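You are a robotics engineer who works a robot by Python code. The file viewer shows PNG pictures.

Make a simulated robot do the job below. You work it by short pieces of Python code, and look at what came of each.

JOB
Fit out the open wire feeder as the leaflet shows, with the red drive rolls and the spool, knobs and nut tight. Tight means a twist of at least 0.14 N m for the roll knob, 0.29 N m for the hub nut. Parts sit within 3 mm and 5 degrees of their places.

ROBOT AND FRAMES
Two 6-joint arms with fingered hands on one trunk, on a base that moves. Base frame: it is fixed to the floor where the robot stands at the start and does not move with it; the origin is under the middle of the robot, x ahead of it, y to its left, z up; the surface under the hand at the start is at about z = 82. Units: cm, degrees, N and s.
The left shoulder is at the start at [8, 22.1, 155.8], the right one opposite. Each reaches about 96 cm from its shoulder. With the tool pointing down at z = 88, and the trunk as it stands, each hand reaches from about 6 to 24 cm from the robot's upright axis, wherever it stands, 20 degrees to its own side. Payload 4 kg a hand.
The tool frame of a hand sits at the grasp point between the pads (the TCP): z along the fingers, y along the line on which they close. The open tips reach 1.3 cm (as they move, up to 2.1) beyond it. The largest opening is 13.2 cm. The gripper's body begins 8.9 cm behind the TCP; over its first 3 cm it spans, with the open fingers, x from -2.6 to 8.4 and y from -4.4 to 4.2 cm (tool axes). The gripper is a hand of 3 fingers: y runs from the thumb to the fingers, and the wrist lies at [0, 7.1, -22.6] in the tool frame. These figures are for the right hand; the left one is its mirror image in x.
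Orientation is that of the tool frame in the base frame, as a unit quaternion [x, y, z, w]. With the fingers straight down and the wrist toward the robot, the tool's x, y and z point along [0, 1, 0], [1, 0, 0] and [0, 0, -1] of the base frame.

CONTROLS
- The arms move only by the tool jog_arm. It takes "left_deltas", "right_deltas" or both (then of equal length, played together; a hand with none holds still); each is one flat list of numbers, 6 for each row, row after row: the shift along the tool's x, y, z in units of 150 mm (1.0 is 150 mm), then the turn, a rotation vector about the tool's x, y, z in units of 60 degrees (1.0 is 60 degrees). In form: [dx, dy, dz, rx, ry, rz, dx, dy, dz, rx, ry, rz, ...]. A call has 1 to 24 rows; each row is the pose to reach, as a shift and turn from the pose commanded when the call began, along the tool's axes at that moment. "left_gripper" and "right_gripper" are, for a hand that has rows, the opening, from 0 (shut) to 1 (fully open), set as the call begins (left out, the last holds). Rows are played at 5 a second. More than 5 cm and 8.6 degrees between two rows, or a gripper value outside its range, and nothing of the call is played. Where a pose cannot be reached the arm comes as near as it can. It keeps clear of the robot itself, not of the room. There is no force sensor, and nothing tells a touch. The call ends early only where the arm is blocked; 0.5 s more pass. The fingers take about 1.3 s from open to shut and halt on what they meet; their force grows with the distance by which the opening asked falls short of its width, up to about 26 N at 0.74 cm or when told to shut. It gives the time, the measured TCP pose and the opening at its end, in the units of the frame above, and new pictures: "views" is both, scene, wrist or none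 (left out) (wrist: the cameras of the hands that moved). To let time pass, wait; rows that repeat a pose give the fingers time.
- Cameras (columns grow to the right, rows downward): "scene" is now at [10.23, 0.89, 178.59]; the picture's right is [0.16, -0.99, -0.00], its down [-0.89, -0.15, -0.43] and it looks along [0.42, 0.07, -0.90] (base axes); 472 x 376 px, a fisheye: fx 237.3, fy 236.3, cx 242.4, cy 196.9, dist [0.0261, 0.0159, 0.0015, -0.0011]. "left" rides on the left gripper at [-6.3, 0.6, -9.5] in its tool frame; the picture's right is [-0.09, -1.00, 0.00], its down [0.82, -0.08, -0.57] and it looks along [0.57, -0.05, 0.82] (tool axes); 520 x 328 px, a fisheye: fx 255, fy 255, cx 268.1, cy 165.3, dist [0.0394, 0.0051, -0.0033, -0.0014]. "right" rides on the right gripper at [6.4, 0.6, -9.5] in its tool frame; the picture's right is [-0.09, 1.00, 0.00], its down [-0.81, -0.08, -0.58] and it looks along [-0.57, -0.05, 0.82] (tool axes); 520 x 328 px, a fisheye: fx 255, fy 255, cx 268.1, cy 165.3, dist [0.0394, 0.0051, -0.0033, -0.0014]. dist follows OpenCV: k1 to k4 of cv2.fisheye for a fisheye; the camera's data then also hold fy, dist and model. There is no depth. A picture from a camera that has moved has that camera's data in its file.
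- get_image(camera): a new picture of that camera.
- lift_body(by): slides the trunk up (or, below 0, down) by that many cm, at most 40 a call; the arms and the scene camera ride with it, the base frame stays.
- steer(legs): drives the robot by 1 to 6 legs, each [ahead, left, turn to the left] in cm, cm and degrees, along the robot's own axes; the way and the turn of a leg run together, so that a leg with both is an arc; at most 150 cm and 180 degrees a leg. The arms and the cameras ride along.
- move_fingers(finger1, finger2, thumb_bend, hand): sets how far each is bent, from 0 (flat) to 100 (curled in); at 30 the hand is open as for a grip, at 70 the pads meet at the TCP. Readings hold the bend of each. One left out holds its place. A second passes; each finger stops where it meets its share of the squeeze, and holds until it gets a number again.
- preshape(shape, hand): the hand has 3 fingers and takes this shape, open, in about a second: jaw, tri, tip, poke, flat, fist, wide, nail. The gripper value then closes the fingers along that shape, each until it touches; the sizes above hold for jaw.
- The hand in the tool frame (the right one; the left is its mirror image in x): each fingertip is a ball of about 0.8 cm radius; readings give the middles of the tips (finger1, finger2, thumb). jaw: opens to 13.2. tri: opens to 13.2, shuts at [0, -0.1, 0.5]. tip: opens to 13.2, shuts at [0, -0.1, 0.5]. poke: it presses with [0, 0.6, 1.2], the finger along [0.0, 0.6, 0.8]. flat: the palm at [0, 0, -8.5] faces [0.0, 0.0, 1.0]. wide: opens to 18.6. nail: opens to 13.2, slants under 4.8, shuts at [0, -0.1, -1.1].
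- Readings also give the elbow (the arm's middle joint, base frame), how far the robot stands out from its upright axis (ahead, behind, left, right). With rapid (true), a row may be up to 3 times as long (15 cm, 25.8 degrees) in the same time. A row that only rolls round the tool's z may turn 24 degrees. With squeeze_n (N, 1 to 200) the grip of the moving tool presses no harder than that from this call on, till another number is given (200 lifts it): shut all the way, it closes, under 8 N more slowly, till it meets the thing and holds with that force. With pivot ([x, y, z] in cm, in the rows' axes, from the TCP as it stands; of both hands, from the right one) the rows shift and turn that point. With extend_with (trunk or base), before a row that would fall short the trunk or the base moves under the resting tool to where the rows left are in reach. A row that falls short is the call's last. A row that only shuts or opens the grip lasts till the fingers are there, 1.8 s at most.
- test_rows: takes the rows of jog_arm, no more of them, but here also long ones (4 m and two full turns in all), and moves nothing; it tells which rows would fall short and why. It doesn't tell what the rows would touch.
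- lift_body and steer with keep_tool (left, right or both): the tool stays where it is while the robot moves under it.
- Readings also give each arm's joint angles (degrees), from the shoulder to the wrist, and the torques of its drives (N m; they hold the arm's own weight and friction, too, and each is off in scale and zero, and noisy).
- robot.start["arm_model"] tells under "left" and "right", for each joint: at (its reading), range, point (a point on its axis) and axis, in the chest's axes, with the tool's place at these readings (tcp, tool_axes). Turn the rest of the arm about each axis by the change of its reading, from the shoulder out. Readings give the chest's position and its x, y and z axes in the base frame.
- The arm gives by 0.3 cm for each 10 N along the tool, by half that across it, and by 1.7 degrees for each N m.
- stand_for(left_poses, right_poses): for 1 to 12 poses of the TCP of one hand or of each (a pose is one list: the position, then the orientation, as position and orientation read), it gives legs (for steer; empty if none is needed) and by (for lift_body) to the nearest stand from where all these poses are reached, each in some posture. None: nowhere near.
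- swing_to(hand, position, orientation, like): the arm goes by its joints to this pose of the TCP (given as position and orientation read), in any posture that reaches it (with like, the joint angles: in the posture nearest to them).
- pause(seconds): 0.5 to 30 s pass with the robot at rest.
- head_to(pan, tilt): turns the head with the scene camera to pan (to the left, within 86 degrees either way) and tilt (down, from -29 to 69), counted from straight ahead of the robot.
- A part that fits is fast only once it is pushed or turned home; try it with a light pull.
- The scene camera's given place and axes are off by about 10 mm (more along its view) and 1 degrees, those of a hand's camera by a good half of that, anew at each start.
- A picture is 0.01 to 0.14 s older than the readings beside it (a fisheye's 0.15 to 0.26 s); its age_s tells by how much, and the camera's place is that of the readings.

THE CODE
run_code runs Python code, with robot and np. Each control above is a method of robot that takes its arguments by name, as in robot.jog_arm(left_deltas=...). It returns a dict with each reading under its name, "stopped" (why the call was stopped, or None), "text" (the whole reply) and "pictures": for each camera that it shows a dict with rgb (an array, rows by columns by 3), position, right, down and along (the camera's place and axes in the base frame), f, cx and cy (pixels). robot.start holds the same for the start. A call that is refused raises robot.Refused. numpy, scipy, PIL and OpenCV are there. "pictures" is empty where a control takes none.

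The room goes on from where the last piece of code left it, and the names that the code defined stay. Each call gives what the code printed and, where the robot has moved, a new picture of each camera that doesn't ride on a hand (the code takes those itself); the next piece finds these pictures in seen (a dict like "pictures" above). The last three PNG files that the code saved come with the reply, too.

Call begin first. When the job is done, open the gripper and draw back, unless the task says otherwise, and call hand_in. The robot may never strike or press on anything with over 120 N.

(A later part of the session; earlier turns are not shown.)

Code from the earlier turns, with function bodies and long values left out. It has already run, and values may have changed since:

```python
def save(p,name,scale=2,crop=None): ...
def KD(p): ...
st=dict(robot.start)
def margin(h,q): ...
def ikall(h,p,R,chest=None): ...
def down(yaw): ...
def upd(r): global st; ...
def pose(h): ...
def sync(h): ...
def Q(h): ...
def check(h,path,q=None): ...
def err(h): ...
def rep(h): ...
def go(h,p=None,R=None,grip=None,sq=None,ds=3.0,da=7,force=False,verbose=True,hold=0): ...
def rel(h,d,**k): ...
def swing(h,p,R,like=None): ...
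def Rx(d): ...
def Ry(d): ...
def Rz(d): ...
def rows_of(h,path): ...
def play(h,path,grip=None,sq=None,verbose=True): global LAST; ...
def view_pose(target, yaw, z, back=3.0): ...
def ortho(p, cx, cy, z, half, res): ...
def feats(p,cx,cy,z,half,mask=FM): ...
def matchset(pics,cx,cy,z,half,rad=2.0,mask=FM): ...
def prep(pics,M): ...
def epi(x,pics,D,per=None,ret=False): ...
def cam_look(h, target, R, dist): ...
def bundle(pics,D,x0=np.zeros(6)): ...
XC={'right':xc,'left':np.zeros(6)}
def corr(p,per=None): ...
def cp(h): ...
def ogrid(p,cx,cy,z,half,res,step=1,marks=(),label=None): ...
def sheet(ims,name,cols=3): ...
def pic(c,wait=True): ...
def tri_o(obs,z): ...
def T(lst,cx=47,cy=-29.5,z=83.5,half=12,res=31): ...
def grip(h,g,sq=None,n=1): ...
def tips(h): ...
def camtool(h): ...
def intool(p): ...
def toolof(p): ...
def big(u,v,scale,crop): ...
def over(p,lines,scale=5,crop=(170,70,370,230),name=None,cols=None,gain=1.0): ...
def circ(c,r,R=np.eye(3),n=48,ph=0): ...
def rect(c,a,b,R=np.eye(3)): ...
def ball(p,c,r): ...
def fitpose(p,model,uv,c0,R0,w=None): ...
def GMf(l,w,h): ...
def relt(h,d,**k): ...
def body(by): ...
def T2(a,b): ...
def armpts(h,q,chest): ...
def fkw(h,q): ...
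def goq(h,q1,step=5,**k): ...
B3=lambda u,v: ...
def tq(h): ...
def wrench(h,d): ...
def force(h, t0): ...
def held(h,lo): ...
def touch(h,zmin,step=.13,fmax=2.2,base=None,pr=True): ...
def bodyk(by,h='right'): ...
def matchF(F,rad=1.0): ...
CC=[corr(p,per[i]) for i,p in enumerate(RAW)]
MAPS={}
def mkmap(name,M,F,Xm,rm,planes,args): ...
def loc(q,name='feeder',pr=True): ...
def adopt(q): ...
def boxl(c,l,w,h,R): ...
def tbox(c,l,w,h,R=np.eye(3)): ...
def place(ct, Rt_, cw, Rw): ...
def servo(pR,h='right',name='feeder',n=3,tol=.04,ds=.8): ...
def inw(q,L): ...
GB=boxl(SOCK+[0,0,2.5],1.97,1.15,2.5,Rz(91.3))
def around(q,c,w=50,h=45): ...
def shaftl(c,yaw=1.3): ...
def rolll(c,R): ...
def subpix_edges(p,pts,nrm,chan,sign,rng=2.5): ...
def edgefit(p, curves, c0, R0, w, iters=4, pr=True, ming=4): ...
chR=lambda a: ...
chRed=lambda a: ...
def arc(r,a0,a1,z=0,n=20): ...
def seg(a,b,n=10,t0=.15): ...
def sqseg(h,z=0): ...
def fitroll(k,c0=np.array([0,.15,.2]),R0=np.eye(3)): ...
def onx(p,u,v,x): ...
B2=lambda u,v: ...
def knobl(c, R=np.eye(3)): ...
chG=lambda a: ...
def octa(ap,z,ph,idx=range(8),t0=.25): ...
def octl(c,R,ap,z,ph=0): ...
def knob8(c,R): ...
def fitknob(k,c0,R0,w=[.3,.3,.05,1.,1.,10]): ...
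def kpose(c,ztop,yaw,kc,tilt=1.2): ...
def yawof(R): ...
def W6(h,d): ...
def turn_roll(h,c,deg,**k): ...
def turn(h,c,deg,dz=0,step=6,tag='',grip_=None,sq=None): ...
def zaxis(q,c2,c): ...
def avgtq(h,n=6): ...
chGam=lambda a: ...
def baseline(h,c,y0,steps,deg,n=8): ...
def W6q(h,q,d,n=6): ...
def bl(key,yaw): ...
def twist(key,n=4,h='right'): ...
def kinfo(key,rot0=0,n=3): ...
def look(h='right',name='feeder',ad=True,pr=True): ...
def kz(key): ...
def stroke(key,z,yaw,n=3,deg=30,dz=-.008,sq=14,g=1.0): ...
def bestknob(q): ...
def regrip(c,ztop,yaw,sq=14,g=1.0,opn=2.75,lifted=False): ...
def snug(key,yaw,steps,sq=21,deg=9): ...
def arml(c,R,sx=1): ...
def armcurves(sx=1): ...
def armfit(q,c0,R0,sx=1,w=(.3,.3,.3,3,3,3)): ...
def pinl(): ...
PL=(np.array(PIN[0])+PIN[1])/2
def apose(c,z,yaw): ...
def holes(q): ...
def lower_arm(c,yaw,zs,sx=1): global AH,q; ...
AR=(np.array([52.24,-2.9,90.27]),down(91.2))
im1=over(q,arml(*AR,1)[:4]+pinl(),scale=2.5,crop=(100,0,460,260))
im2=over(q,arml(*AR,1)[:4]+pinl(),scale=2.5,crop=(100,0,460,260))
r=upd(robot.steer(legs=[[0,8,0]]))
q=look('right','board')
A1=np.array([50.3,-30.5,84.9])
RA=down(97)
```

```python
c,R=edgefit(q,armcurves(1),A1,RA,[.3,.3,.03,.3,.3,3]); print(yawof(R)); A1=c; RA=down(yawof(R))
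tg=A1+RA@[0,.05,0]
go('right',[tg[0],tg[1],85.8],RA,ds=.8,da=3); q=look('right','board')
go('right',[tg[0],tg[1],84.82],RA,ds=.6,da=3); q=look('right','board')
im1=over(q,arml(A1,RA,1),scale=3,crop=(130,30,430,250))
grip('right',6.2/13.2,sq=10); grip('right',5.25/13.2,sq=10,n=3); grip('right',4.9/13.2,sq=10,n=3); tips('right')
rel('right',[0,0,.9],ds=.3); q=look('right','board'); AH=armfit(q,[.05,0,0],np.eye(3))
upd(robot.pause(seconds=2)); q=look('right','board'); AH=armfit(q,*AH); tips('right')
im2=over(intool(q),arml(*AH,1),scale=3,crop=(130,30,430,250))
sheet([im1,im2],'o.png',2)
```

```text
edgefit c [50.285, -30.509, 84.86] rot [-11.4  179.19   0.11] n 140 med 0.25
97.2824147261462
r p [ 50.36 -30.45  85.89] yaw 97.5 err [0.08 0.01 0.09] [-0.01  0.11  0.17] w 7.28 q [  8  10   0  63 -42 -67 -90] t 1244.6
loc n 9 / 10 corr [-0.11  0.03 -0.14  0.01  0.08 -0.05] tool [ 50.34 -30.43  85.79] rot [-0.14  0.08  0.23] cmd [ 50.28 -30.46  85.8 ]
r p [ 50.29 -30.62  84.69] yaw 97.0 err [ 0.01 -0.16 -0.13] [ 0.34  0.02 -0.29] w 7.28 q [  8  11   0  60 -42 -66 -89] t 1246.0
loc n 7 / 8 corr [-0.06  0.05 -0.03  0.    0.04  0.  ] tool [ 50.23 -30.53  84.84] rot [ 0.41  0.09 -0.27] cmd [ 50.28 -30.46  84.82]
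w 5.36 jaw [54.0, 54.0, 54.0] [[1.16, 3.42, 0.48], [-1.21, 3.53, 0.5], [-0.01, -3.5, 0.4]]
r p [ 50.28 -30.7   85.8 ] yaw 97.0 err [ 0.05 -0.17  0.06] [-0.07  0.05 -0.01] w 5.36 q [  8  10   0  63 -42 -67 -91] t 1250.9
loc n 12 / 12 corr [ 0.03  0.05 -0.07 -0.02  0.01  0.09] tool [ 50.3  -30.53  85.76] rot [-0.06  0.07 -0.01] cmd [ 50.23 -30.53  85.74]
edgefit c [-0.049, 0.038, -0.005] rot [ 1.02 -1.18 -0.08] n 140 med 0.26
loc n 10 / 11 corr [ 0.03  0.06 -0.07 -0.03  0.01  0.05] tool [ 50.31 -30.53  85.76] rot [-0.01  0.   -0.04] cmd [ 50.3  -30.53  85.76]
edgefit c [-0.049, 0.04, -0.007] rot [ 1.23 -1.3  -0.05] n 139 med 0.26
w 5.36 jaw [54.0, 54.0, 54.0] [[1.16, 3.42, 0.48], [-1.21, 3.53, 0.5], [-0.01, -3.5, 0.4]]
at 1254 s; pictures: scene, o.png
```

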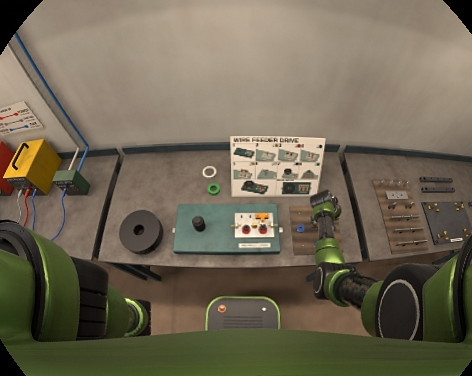

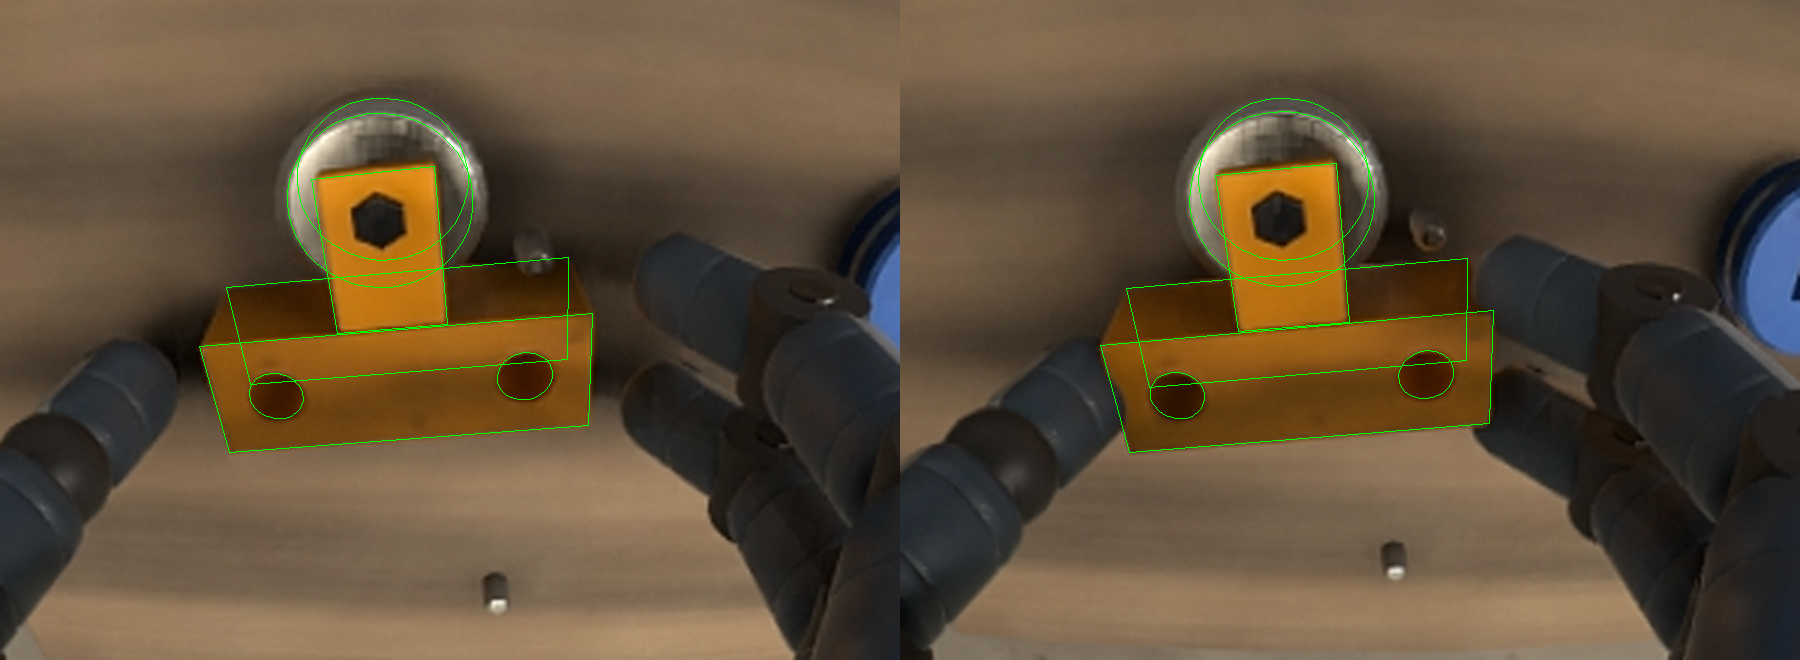

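```python
go('right',[50.6,-30.4,89],ds=.8,da=3); held('right',5)
go('right',[52,-27,94.8],down(95),ds=1.2,da=3); held('right',5)
go('right',[52.3,4.07,94.8],down(91.2),ds=1.3,da=3); held('right',5)
q=look('right','feeder'); AH=armfit(q,*AH)
im1=over(q,inw(q,arml(*AH,1)[:4])+pinl(),scale=2.5,crop=(80,0,440,260))
q=servo(apose(PL,93.2,91.2),n=4,tol=.035); AH=armfit(q,*AH); holes(q)
im2=over(q,inw(q,arml(*AH,1)[:4])+pinl(),scale=2.5,crop=(80,0,440,260))
sheet([im1,im2],'o.png',2)
```

```text
r p [ 50.46 -30.45  88.93] yaw 97.0 err [-0.14 -0.05 -0.07] [ 0.   -0.14  0.03] w 5.36 q [  8   8   0  71 -40 -72 -95] t 1255.5
r p [ 51.95 -26.93  94.63] yaw 95.2 err [-0.05  0.07 -0.17] [0.11 0.   0.16] w 5.36 q [  3   8   0  80 -40 -84 -96] t 1257.2
r p [52.11  4.07 94.6 ] yaw 91.0 err [-0.19 -0.   -0.2 ] [-0.11 -0.   -0.17] w 5.32 q [ -33   24    0   57  -34 -103  -60] t 1262.5
loc n 8 / 19 corr [-0.01 -0.04 -0.03 -0.03 -0.   -0.05] tool [52.02  4.09 94.6 ] rot [-0.2  -0.   -0.08] cmd [52.3   4.07 94.8 ]
edgefit c [-0.035, -0.032, 0.017] rot [ 0.87 -3.2   0.02] n 140 med 0.27
loc n 12 / 20 corr [ 0.03  0.01  0.06 -0.05  0.01  0.  ] tool [52.2   4.05 93.28] rot [-0.17 -0.41 -0.13] cmd [52.05  4.1  93.22]
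loc n 14 / 21 corr [ 0.01 -0.08  0.04 -0.07 -0.04 -0.03] tool [52.03  4.15 93.18] rot [0.31 0.19 0.42] cmd [52.05  4.1  93.22]
loc n 13 / 22 corr [ 0.07 -0.02  0.01  0.   -0.04  0.01] tool [52.01  4.1  93.26] rot [-0.23  0.21 -0.07] cmd [52.05  4.1  93.22]
loc n 11 / 21 corr [ 0.02 -0.01 -0.03 -0.02 -0.01 -0.08] tool [52.06  4.13 93.15] rot [ 0.22 -0.26 -0.1 ] cmd [52.05  4.1  93.22]
edgefit c [-0.052, -0.028, 0.042] rot [ 0.49 -2.99 -0.19] n 140 med 0.2
hole bottoms [[52.06, 6.03, 91.13], [52.15, 2.23, 91.09]] top [52.11  4.11 93.11]
at 1268 s; pictures: scene, o.png
```

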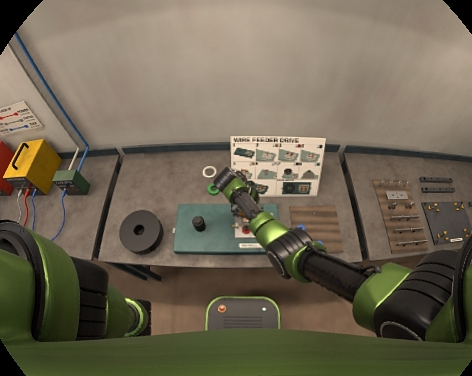

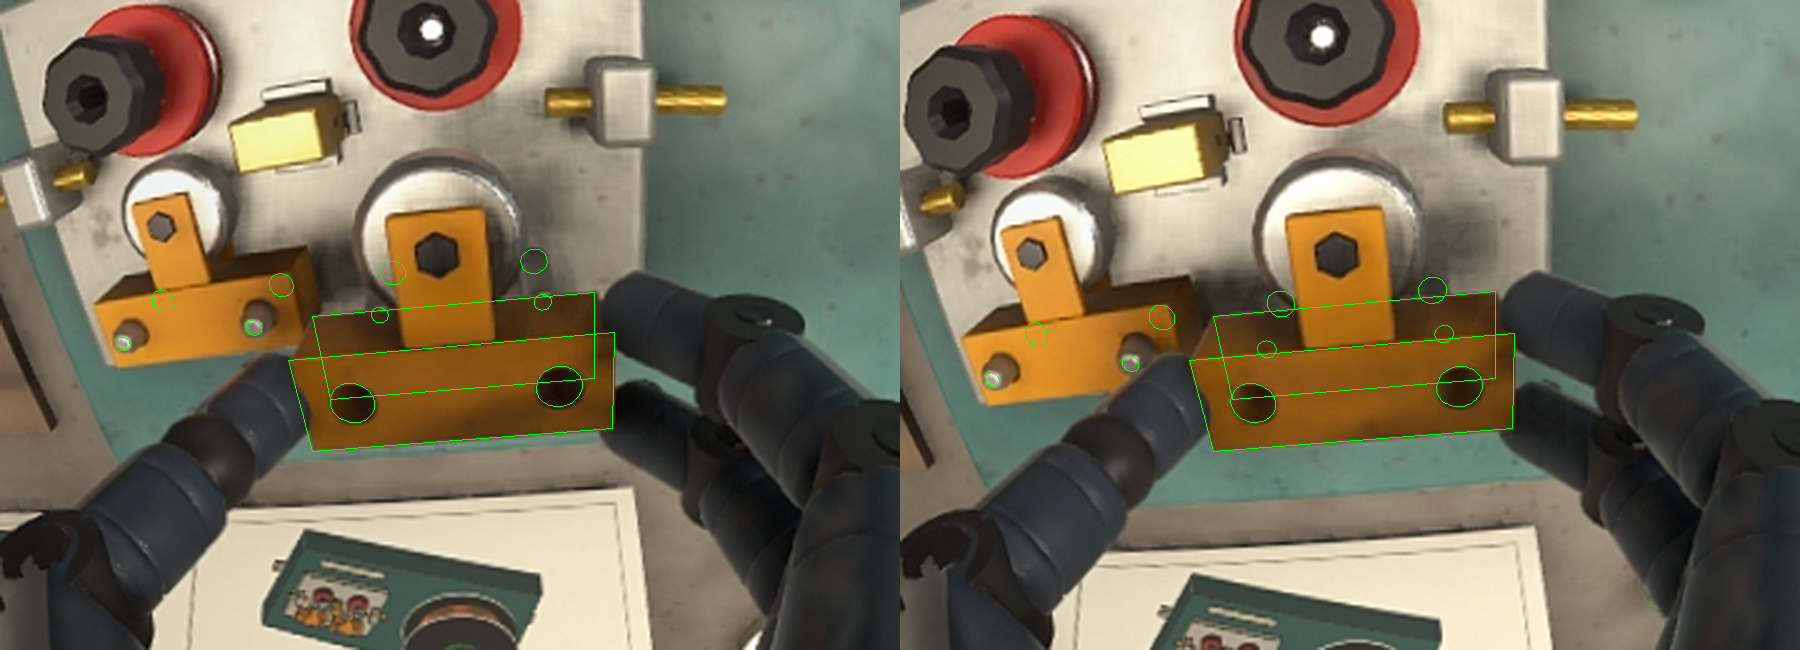

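```python
lower_arm(PL,91.2,[92.9,92.65,92.4,92.1,91.8,91.55,91.4]);
```

```text
z 92.9 top [52.18  4.05 92.95] slip [ 0.   -0.   -0.01] [-0.15 -0.09 -0.03] F [-0.5  0.2 -0.2] w 5.31 
z 92.65 top [52.05  4.07 92.68] slip [ 0.   -0.01 -0.01] [-0.17 -0.77 -0.02] F [0.3 0.6 0.3] w 5.31 
z 92.4 top [52.07  3.99 92.34] slip [ 0.   -0.01 -0.  ] [-0.33 -1.08 -0.21] F [ 1.1  0.6 -1.4] w 5.31 
z 92.1 top [52.07  4.02 92.16] slip [ 0.01 -0.   -0.01] [ 0.04 -0.92  0.15] F [0.5 1.3 0.8] w 5.31 
z 91.8 top [52.08  4.12 91.86] slip [ 0.01 -0.03 -0.01] [-0.01 -0.85 -0.05] F [-0.3 -1.9  1. ] w 5.31 
z 91.55 top [52.07  4.05 91.61] slip [ 0.02 -0.02 -0.  ] [-0.05 -1.17  0.01] F [0.  0.1 0.2] w 5.31 
z 91.4 top [52.12  4.05 91.36] slip [ 0.02 -0.01 -0.  ] [-0.1  -1.09 -0.08] F [0.6 1.1 0.5] w 5.31
at 1277 s; pictures: scene, o.png
```

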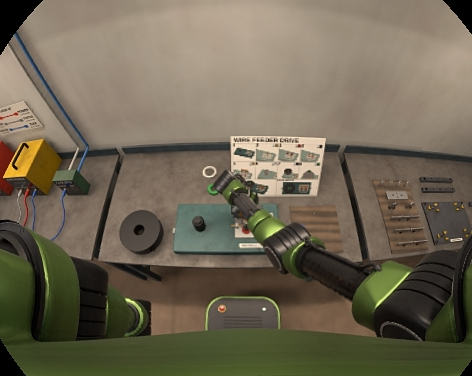

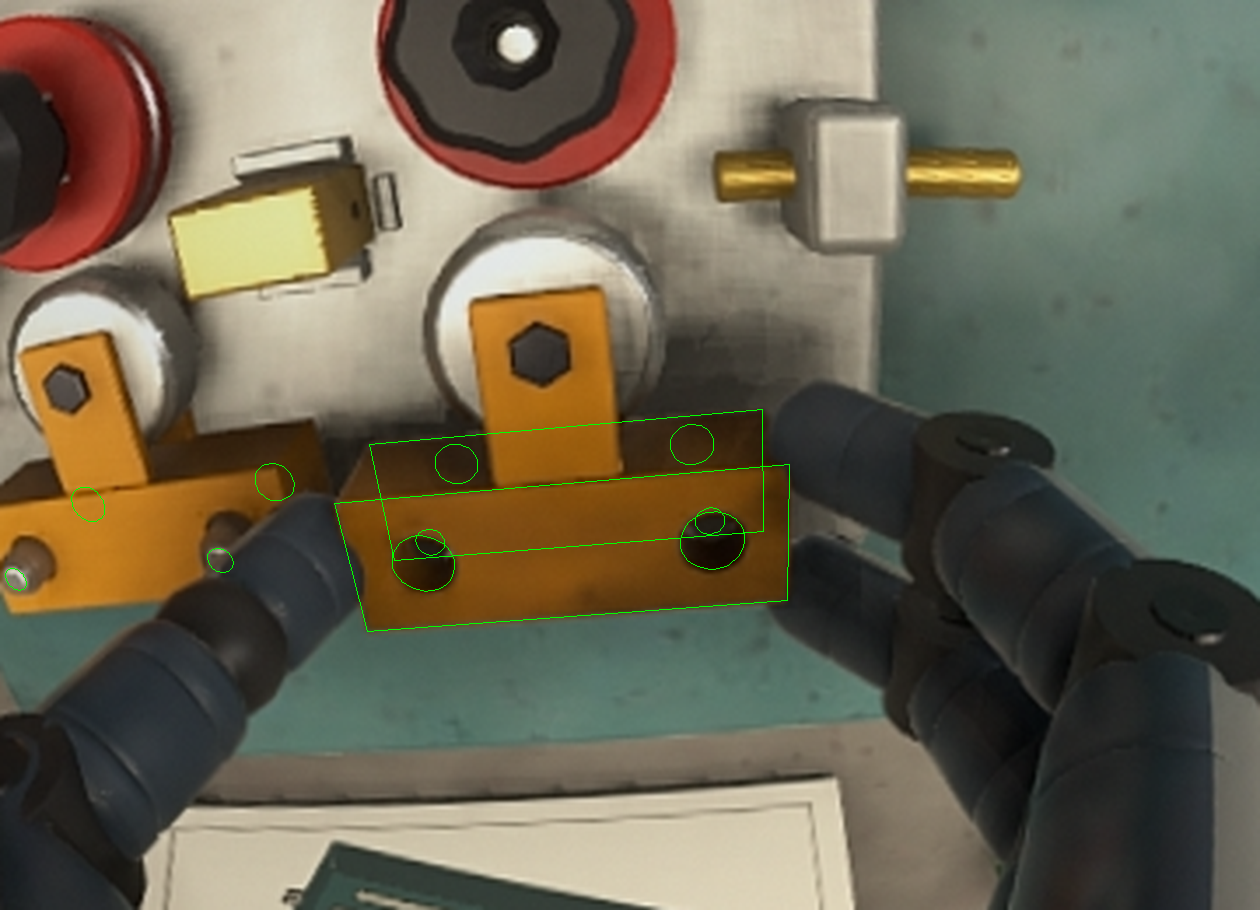

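```python
grip('right',5.75/13.2,sq=3,n=4); tips('right')
q=look('right','feeder')
AL=(np.array([52.09,4.07,90.27]),down(91.2))
im1=over(q,arml(*AL,1)[:4]+pinl(),scale=2.5,crop=(80,0,440,260))
grip('right',6.15/13.2,sq=3,n=4); tips('right')
q=look('right','feeder')
im2=over(q,arml(*AL,1)[:4]+pinl(),scale=2.5,crop=(80,0,440,260))
sheet([im1,im2],'o.png',2)
```

```text
w 5.65 jaw [53.0, 53.0, 53.0] [[1.2, 3.72, 0.48], [-1.16, 3.61, 0.51], [-0.06, -3.71, 0.43]]
loc n 7 / 13 corr [-0.13 -0.   -0.01  0.01  0.01  0.03] tool [52.08  4.15 91.43] rot [0.04 0.01 0.03] cmd [52.09  4.09 91.4 ]
w 5.95 jaw [52.0, 52.0, 52.0] [[1.2, 3.8, 0.49], [-1.17, 3.79, 0.48], [0.05, -3.9, 0.35]]
loc n 11 / 18 corr [-0.05  0.05  0.    0.03 -0.01 -0.07] tool [52.14  4.28 91.49] rot [ 0.1  -0.08  0.09] cmd [52.08  4.15 91.43]
at 1280 s; pictures: scene, o.png
```

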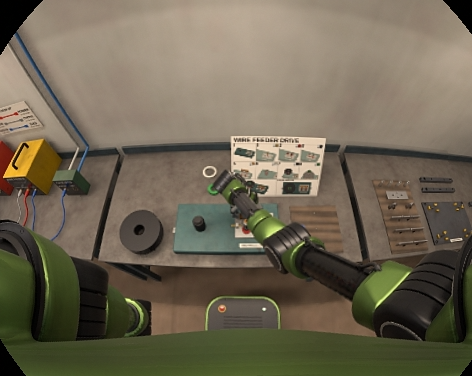

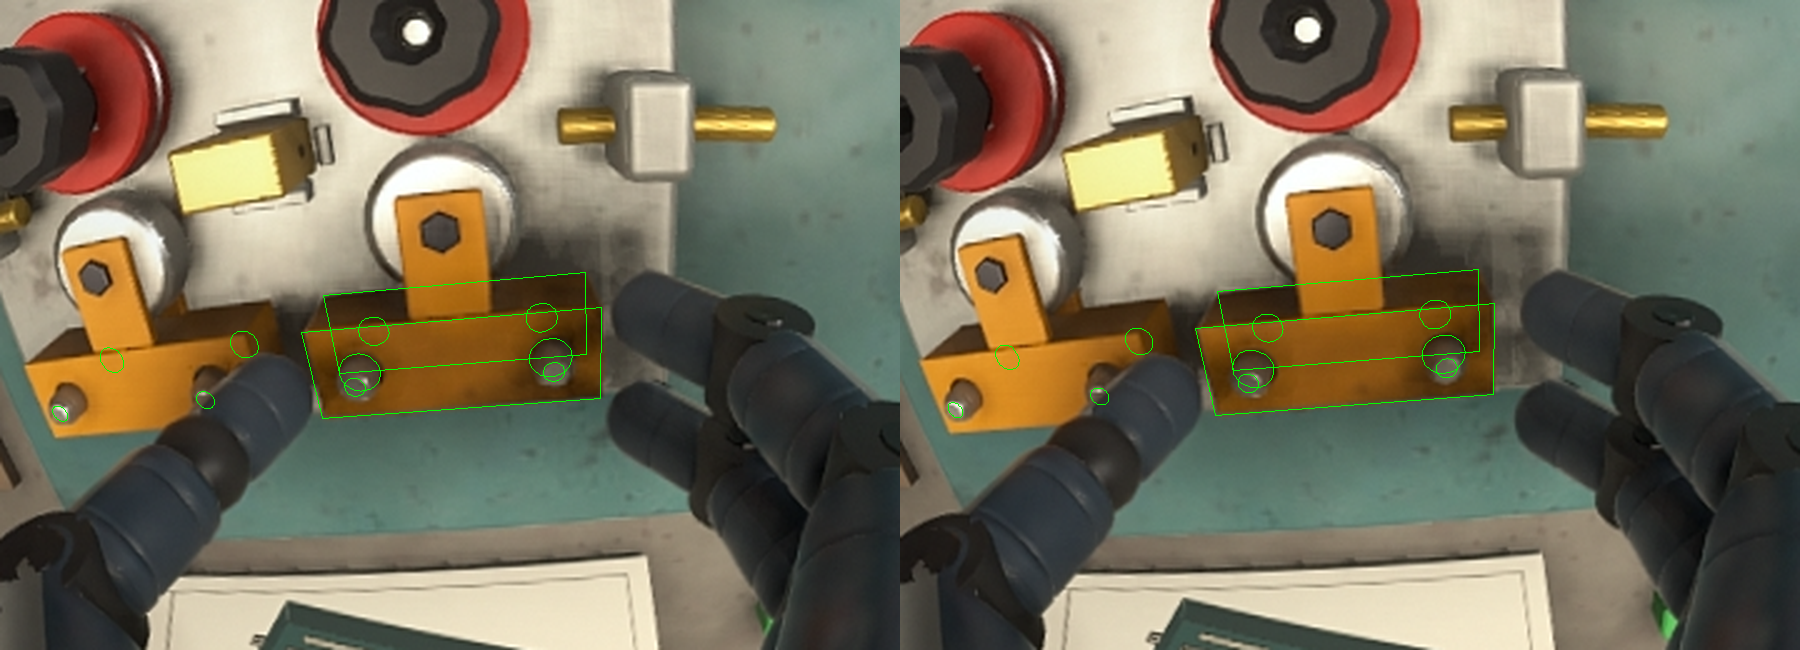

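```python
rel('right',[0,0,2],ds=.6); go('right',[53,1,95.5],ds=1.5)
q=look('right','feeder')
for A in (AL,AR):
    c,R=edgefit(q,armcurves(1)[2:],A[0],A[1],[.3,.3,.3,3,3,3]); print(yawof(R),R[2])
over(q,arml(*AL,1)[:4]+arml(*AR,1)[:4]+pinl()+GB,scale=3.5,crop=(100,0,460,260),name='o.png')
s=pic('scene'); save(s,'s.png',5,crop=(100,130,340,270))
```

```text
r p [52.15  4.   93.26] yaw 91.1 err [ 0.01 -0.28 -0.23] [-0.04  0.14 -0.09] w 6.18 q [ -32   28    0   50  -32 -101  -60] t 1282.9
r p [53.05  0.61 95.27] yaw 91.1 err [ 0.05 -0.39 -0.23] [ 0.07  0.14 -0.09] w 6.16 q [ -29   24    0   59  -34 -104  -66] t 1284.0
loc n 20 / 34 corr [-0.08  0.01 -0.01 -0.11  0.02 -0.06] tool [53.02  0.71 95.27] rot [-0.03  0.07 -0.14] cmd [53.   1.  95.5]
edgefit c [52.112, 4.119, 90.106] rot [ -1.8  178.4   -0.45] n 82 med 0.11
91.15356972713279 [-0.03 -0.01 -1.  ]
edgefit c [52.405, -2.98, 89.465] rot [ -0.58 166.28  -0.58] n 86 med 0.13
90.34948362644108 [-0.24 -0.01 -0.97]
at 1285 s; pictures: scene, o.png, s.png
```

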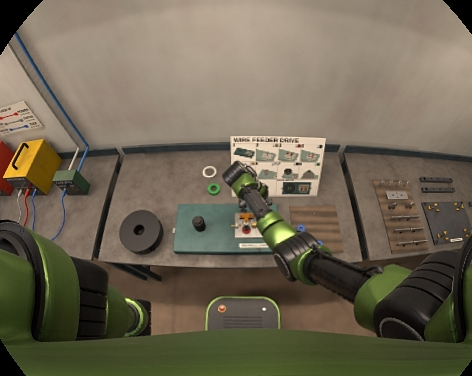

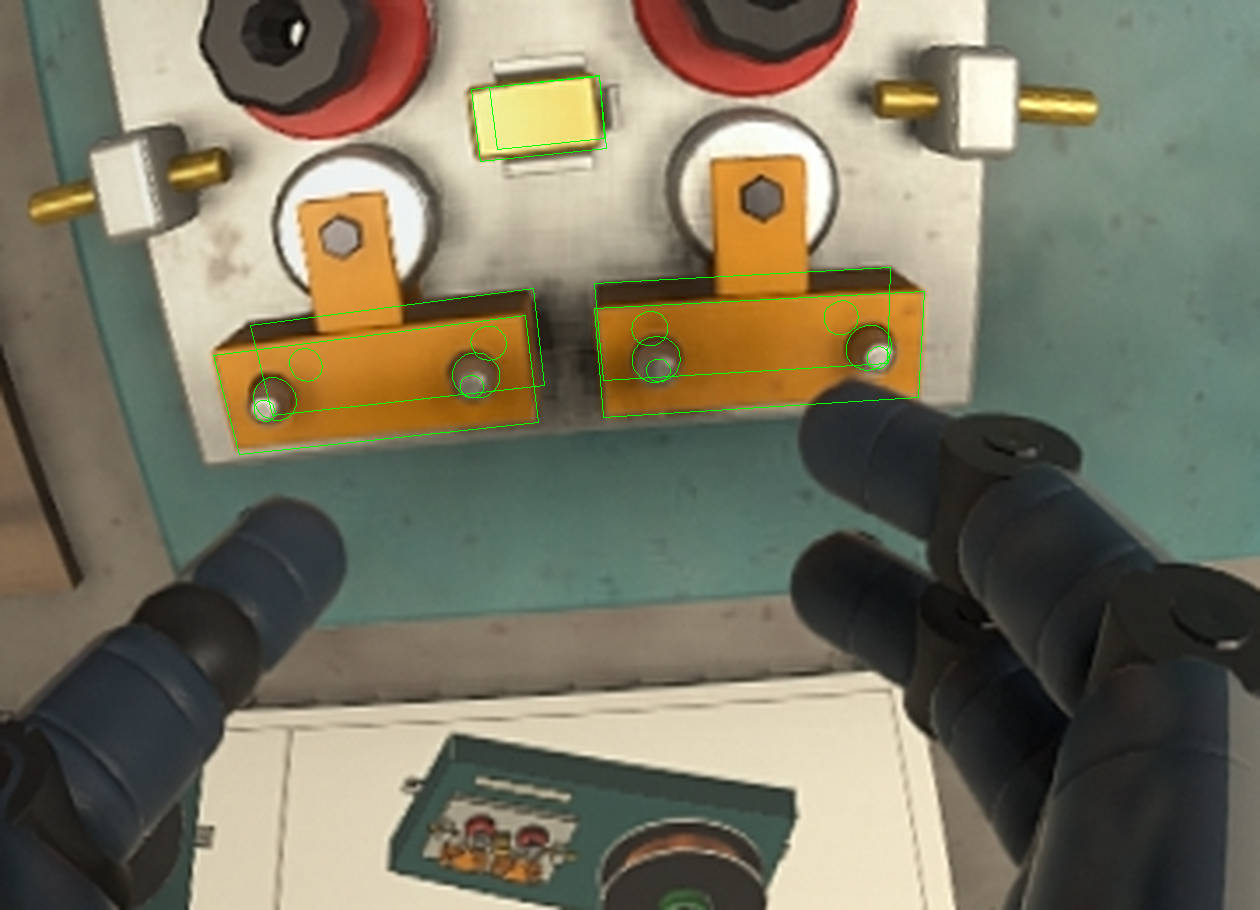

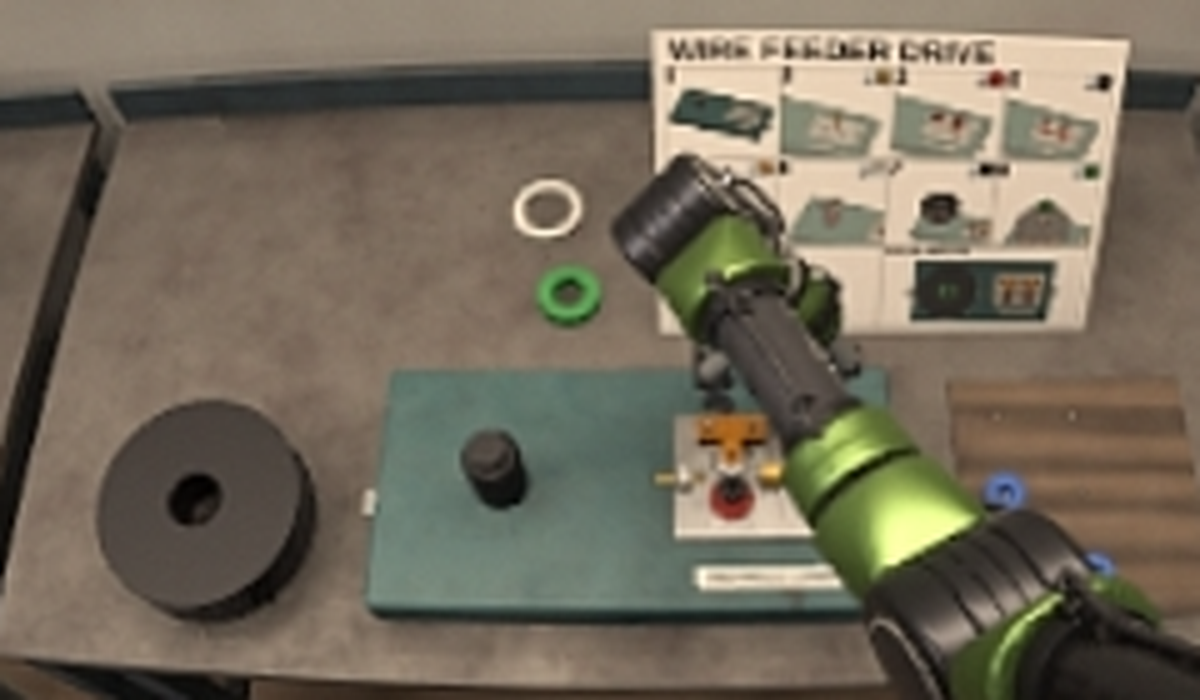

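```python
go('right',[50,-10,97],down(100))
go('right',[44,-20,104],down(110))
r=upd(robot.head_to(pan=55,tilt=55)); save(r['pictures']['scene'],'s1.png',2)
r=upd(robot.head_to(pan=25,tilt=62)); save(r['pictures']['scene'],'s2.png',2)
print({k:v for k,v in st.items() if 'stands' in k or 'base' in k or 'robot' in k}); print(list(st))
```

```text
r p [49.93 -9.9  97.06] yaw 99.5 err [-0.07  0.1   0.06] [ 0.36 -0.2  -0.48] w 6.16 q [-20   8   0  85 -40 -98 -84] t 1286.3
r p [ 43.73 -19.99 103.82] yaw 109.9 err [-0.27  0.01 -0.18] [ 0.36 -0.05 -0.08] w 6.16 q [  -7   -6    0  112  -38  -94 -110] t 1287.9
{'robot x, y, heading': [0.27, 4.74, -0.2], 'stands out': [47.4, 29.0, 86.6, 31.8]}
['stopped', 'text', 't', 'left_position', 'left_orientation', 'left_gripper_width', 'left_shape', 'left_bend', 'left_fingertips', 'left_joint angles', 'left_joint torques', 'left_elbow', 'right_position', 'right_orientation', 'right_gripper_width', 'right_shape', 'right_bend', 'right_fingertips', 'right_joint angles', 'right_joint torques', 'right_elbow', 'trunk travel left (down, up)', 'robot x, y, heading', 'stands out', 'chest position', 'chest axes', 'head pan, tilt', 'pictures', 'arm_model', "right joints allow a turn about the tool's z of", 'left hand out of reach, approached as far as the arm can', "left joints allow a turn about the tool's z of"]
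at 1291 s; pictures: scene, s1.png, s2.png
```

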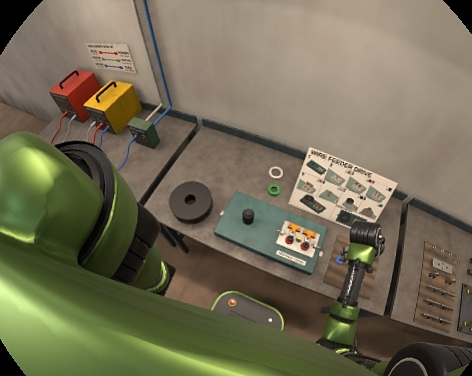

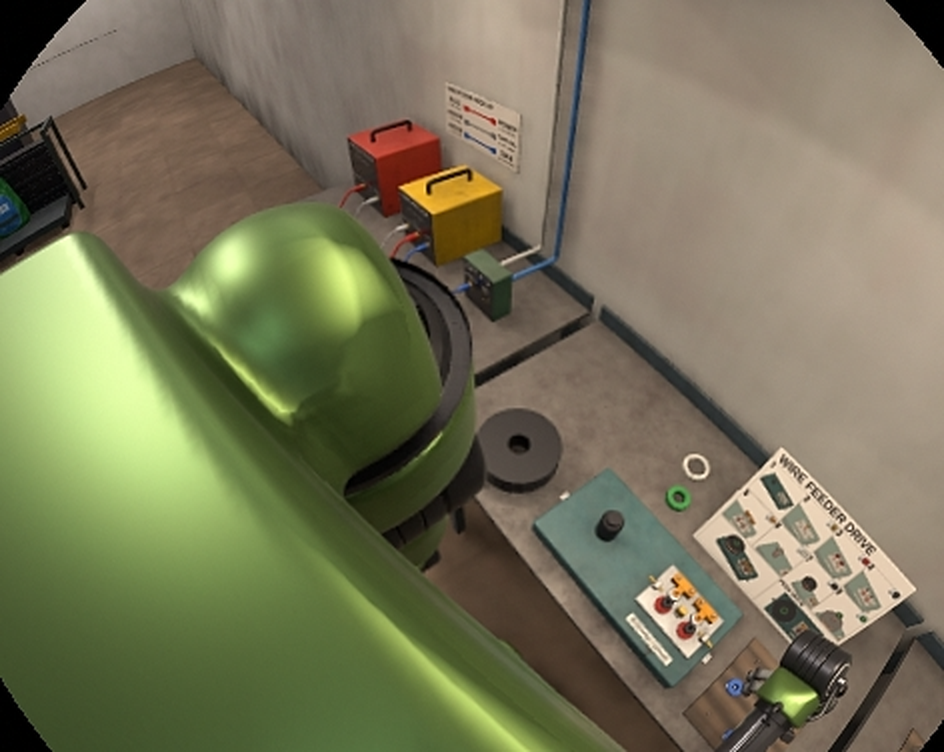

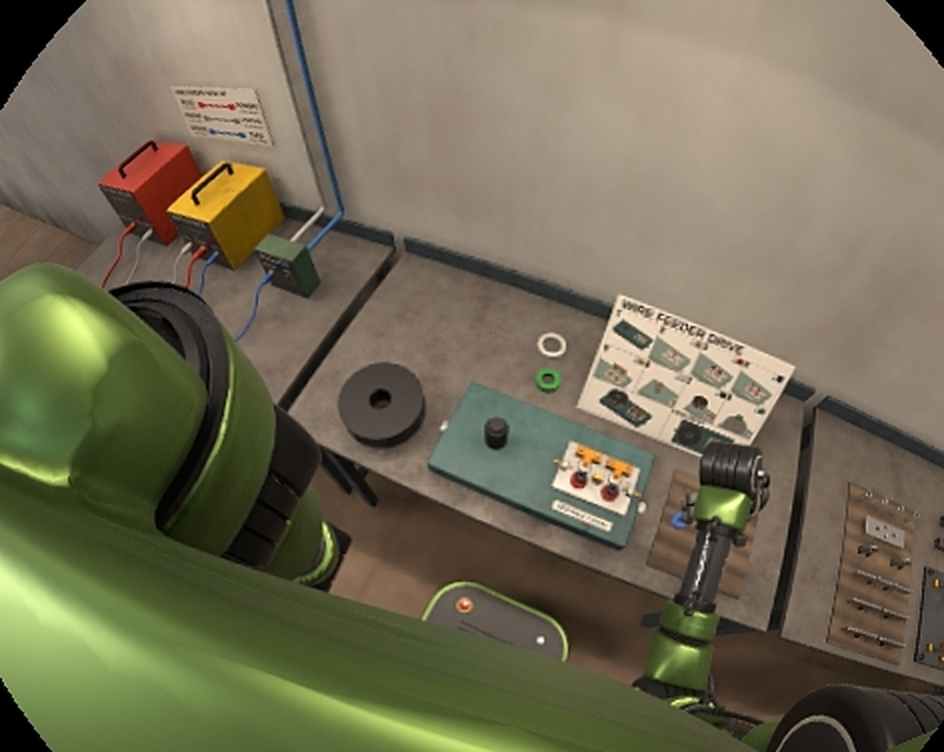

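```python
l=pic('left'); save(l,'l.png',2); print(pose('left'),l['position'],l['along'],l['right'],st['left_elbow'],st['trunk travel left (down, up)'])
upd(robot.head_to(pan=0,tilt=62));
```

```text
(array([  2.79,  87.62, 113.98]), array([[-1.  , -0.02, -0.08],
       [-0.08,  0.26,  0.96],
       [ 0.  ,  0.97, -0.26]])) [  9.82  79.31 117.01] [-0.63  0.73 -0.27] [ 0.11 -0.25 -0.96] [7.21, 34.1, 121.77] [-83.6, 0.4]
at 1293 s; pictures: scene, l.png
```

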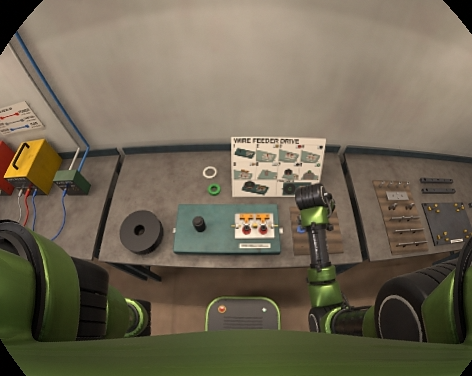

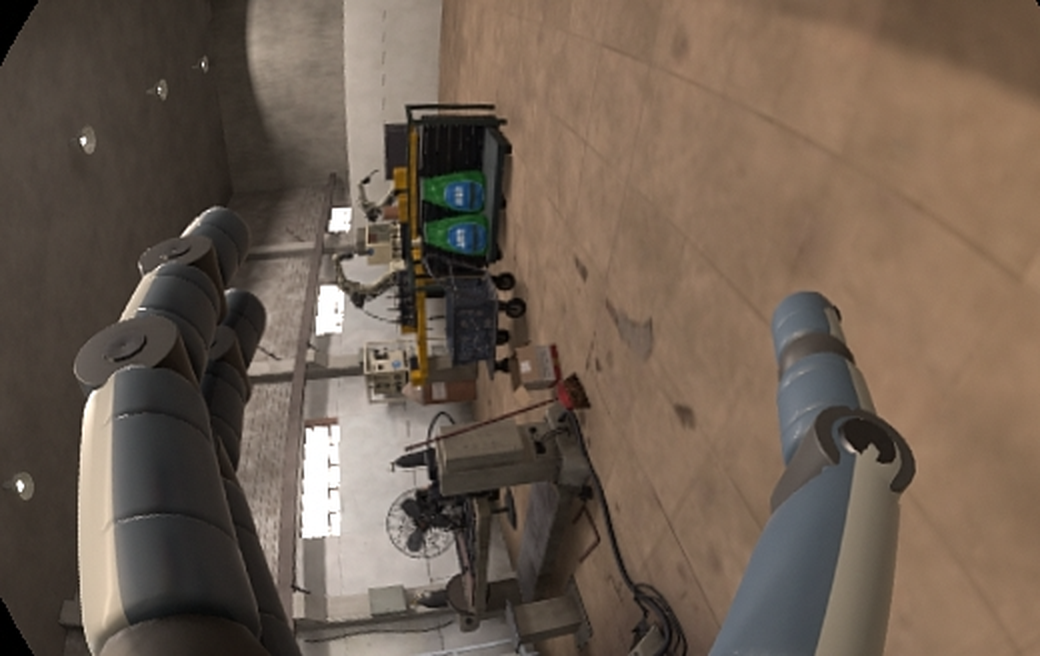

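```python
r=upd(robot.steer(legs=[[-1,33,0]])); print(r['stopped'],st['robot x, y, heading']); sync('right'); sync('left'); rep('right')
save(r['pictures']['scene'],'s.png',2)
grip('right',1.0,sq=10)
q=look('right','feeder'); save(q,'r.png',2)
```

```text
None [-1.42, 37.47, 0.1]
r p [ 42.92  13.28 104.  ] yaw 110.1 err [0. 0. 0.] [0. 0. 0.] w 6.16 q [  -7   -6    0  112  -39  -94 -110] t 1295.6
loc n 122 / 149 corr [-0.06 -0.02  0.13 -0.03 -0.03 -0.02] tool [ 42.89  13.13 103.87] rot [ 0.03 -0.03 -0.01] cmd [ 42.92  13.28 104.  ]
at 1297 s; pictures: scene, s.png, r.png
```

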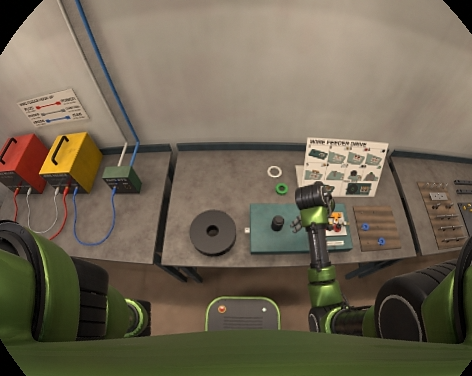

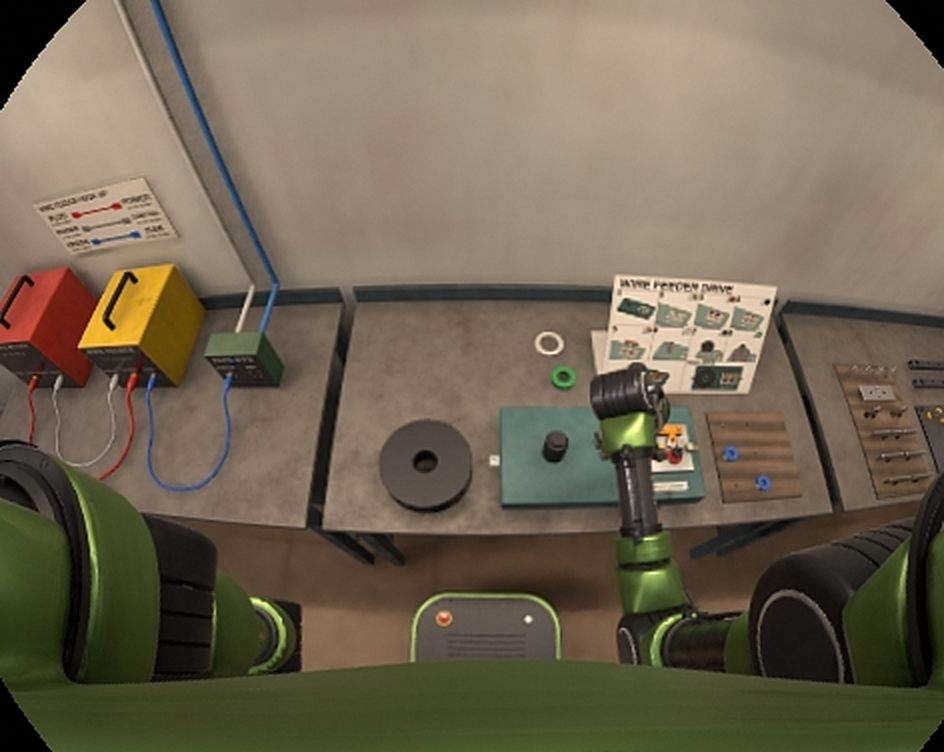

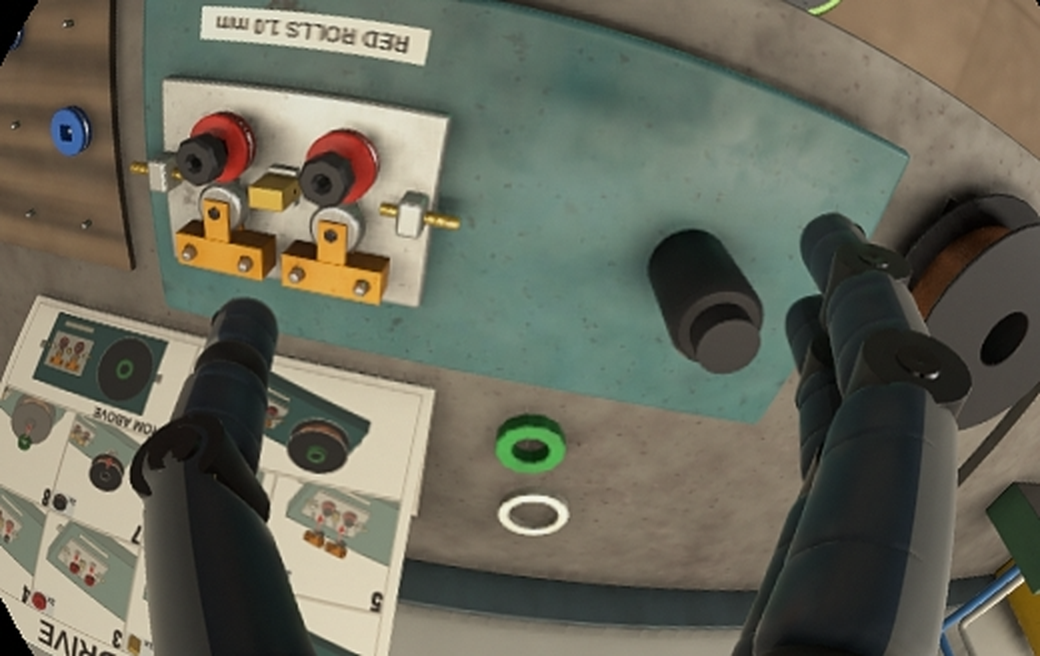

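```python
for k,(W,D,a) in MAPS.items(): print(k,W.min(0),W.max(0),len(W),a)
print(len(CC),XC)
```

```text
feeder [ 36.86 -10.01  87.08] [58.76 32.92 88.27] 3273 (47, 8, 87.1, (12, 26))
board [ 32.74 -49.3   82.08] [ 66.78 -10.89  82.88] 365 (48, -30, 82.5, (19, 21))
27 {'right': array([ 0.3 ,  0.16, -0.12,  0.21, -0.15, -0.39]), 'left': array([0., 0., 0., 0., 0., 0.])}
at 1297 s; pictures: none, as the robot has not moved
```

```python
HV=[]
for p,y in (([44,20,102],100),([42,25,102],120),([46,28,102],140),([48,21,101],150)):
    try:
        go('right',p,down(y)); HV.append(look('right','feeder'))
    except Exception as e: print(e)
HUB=np.array([47,23.5])
sheet([over(q,[circ([*HUB,87.08],2.2),circ([*HUB,94.5],2.2)],scale=3.5,crop=around(q,[*HUB,92],100,85)) for q in HV],'o.png',2)
```

```text
r p [ 43.85  20.   101.92] yaw 100.1 err [-0.15  0.   -0.08] [0.11 0.01 0.1 ] w 13.13 q [ -18   -1    0  104  -41 -105  -92] t 1298.4
loc n 144 / 180 corr [-0.06  0.01  0.06 -0.03 -0.07 -0.08] tool [ 43.9   20.09 102.04] rot [ 0.06 -0.06  0.12] cmd [ 44.  20. 102.]
r p [ 42.17  24.66 101.93] yaw 119.9 err [ 0.17 -0.34 -0.07] [ 0.11  0.03 -0.09] w 13.13 q [ -26   -4    0  107  -40  -97 -101] t 1300.7
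loc n 24 / 30 corr [ 0.03 -0.03  0.04 -0.04 -0.    0.08] tool [ 42.18  24.76 101.97] rot [ 0.07  0.12 -0.09] cmd [ 42.  25. 102.]
r p [ 46.17  28.19 102.04] yaw 140.0 err [0.17 0.19 0.04] [-0.46  0.17 -0.05] w 13.13 q [ -27    0    0  103  -37  -86 -116] t 1302.2
loc n 27 / 30 corr [ 0.04 -0.05  0.06 -0.08 -0.06  0.02] tool [ 46.06  27.94 102.02] rot [-0.4   0.1  -0.08] cmd [ 46.  28. 102.]
r p [ 47.75  21.15 101.04] yaw 150.0 err [-0.25  0.15  0.04] [ 0.41 -0.03  0.  ] w 13.13 q [ -14   -4    0  105  -28  -72 -134] t 1303.8
loc n 32 / 40 corr [ 0.03 -0.05 -0.04 -0.03 -0.01  0.01] tool [ 47.79  21.09 101.08] rot [ 0.25 -0.34 -0.01] cmd [ 48.  21. 101.]
at 1304 s; pictures: scene, o.png
```

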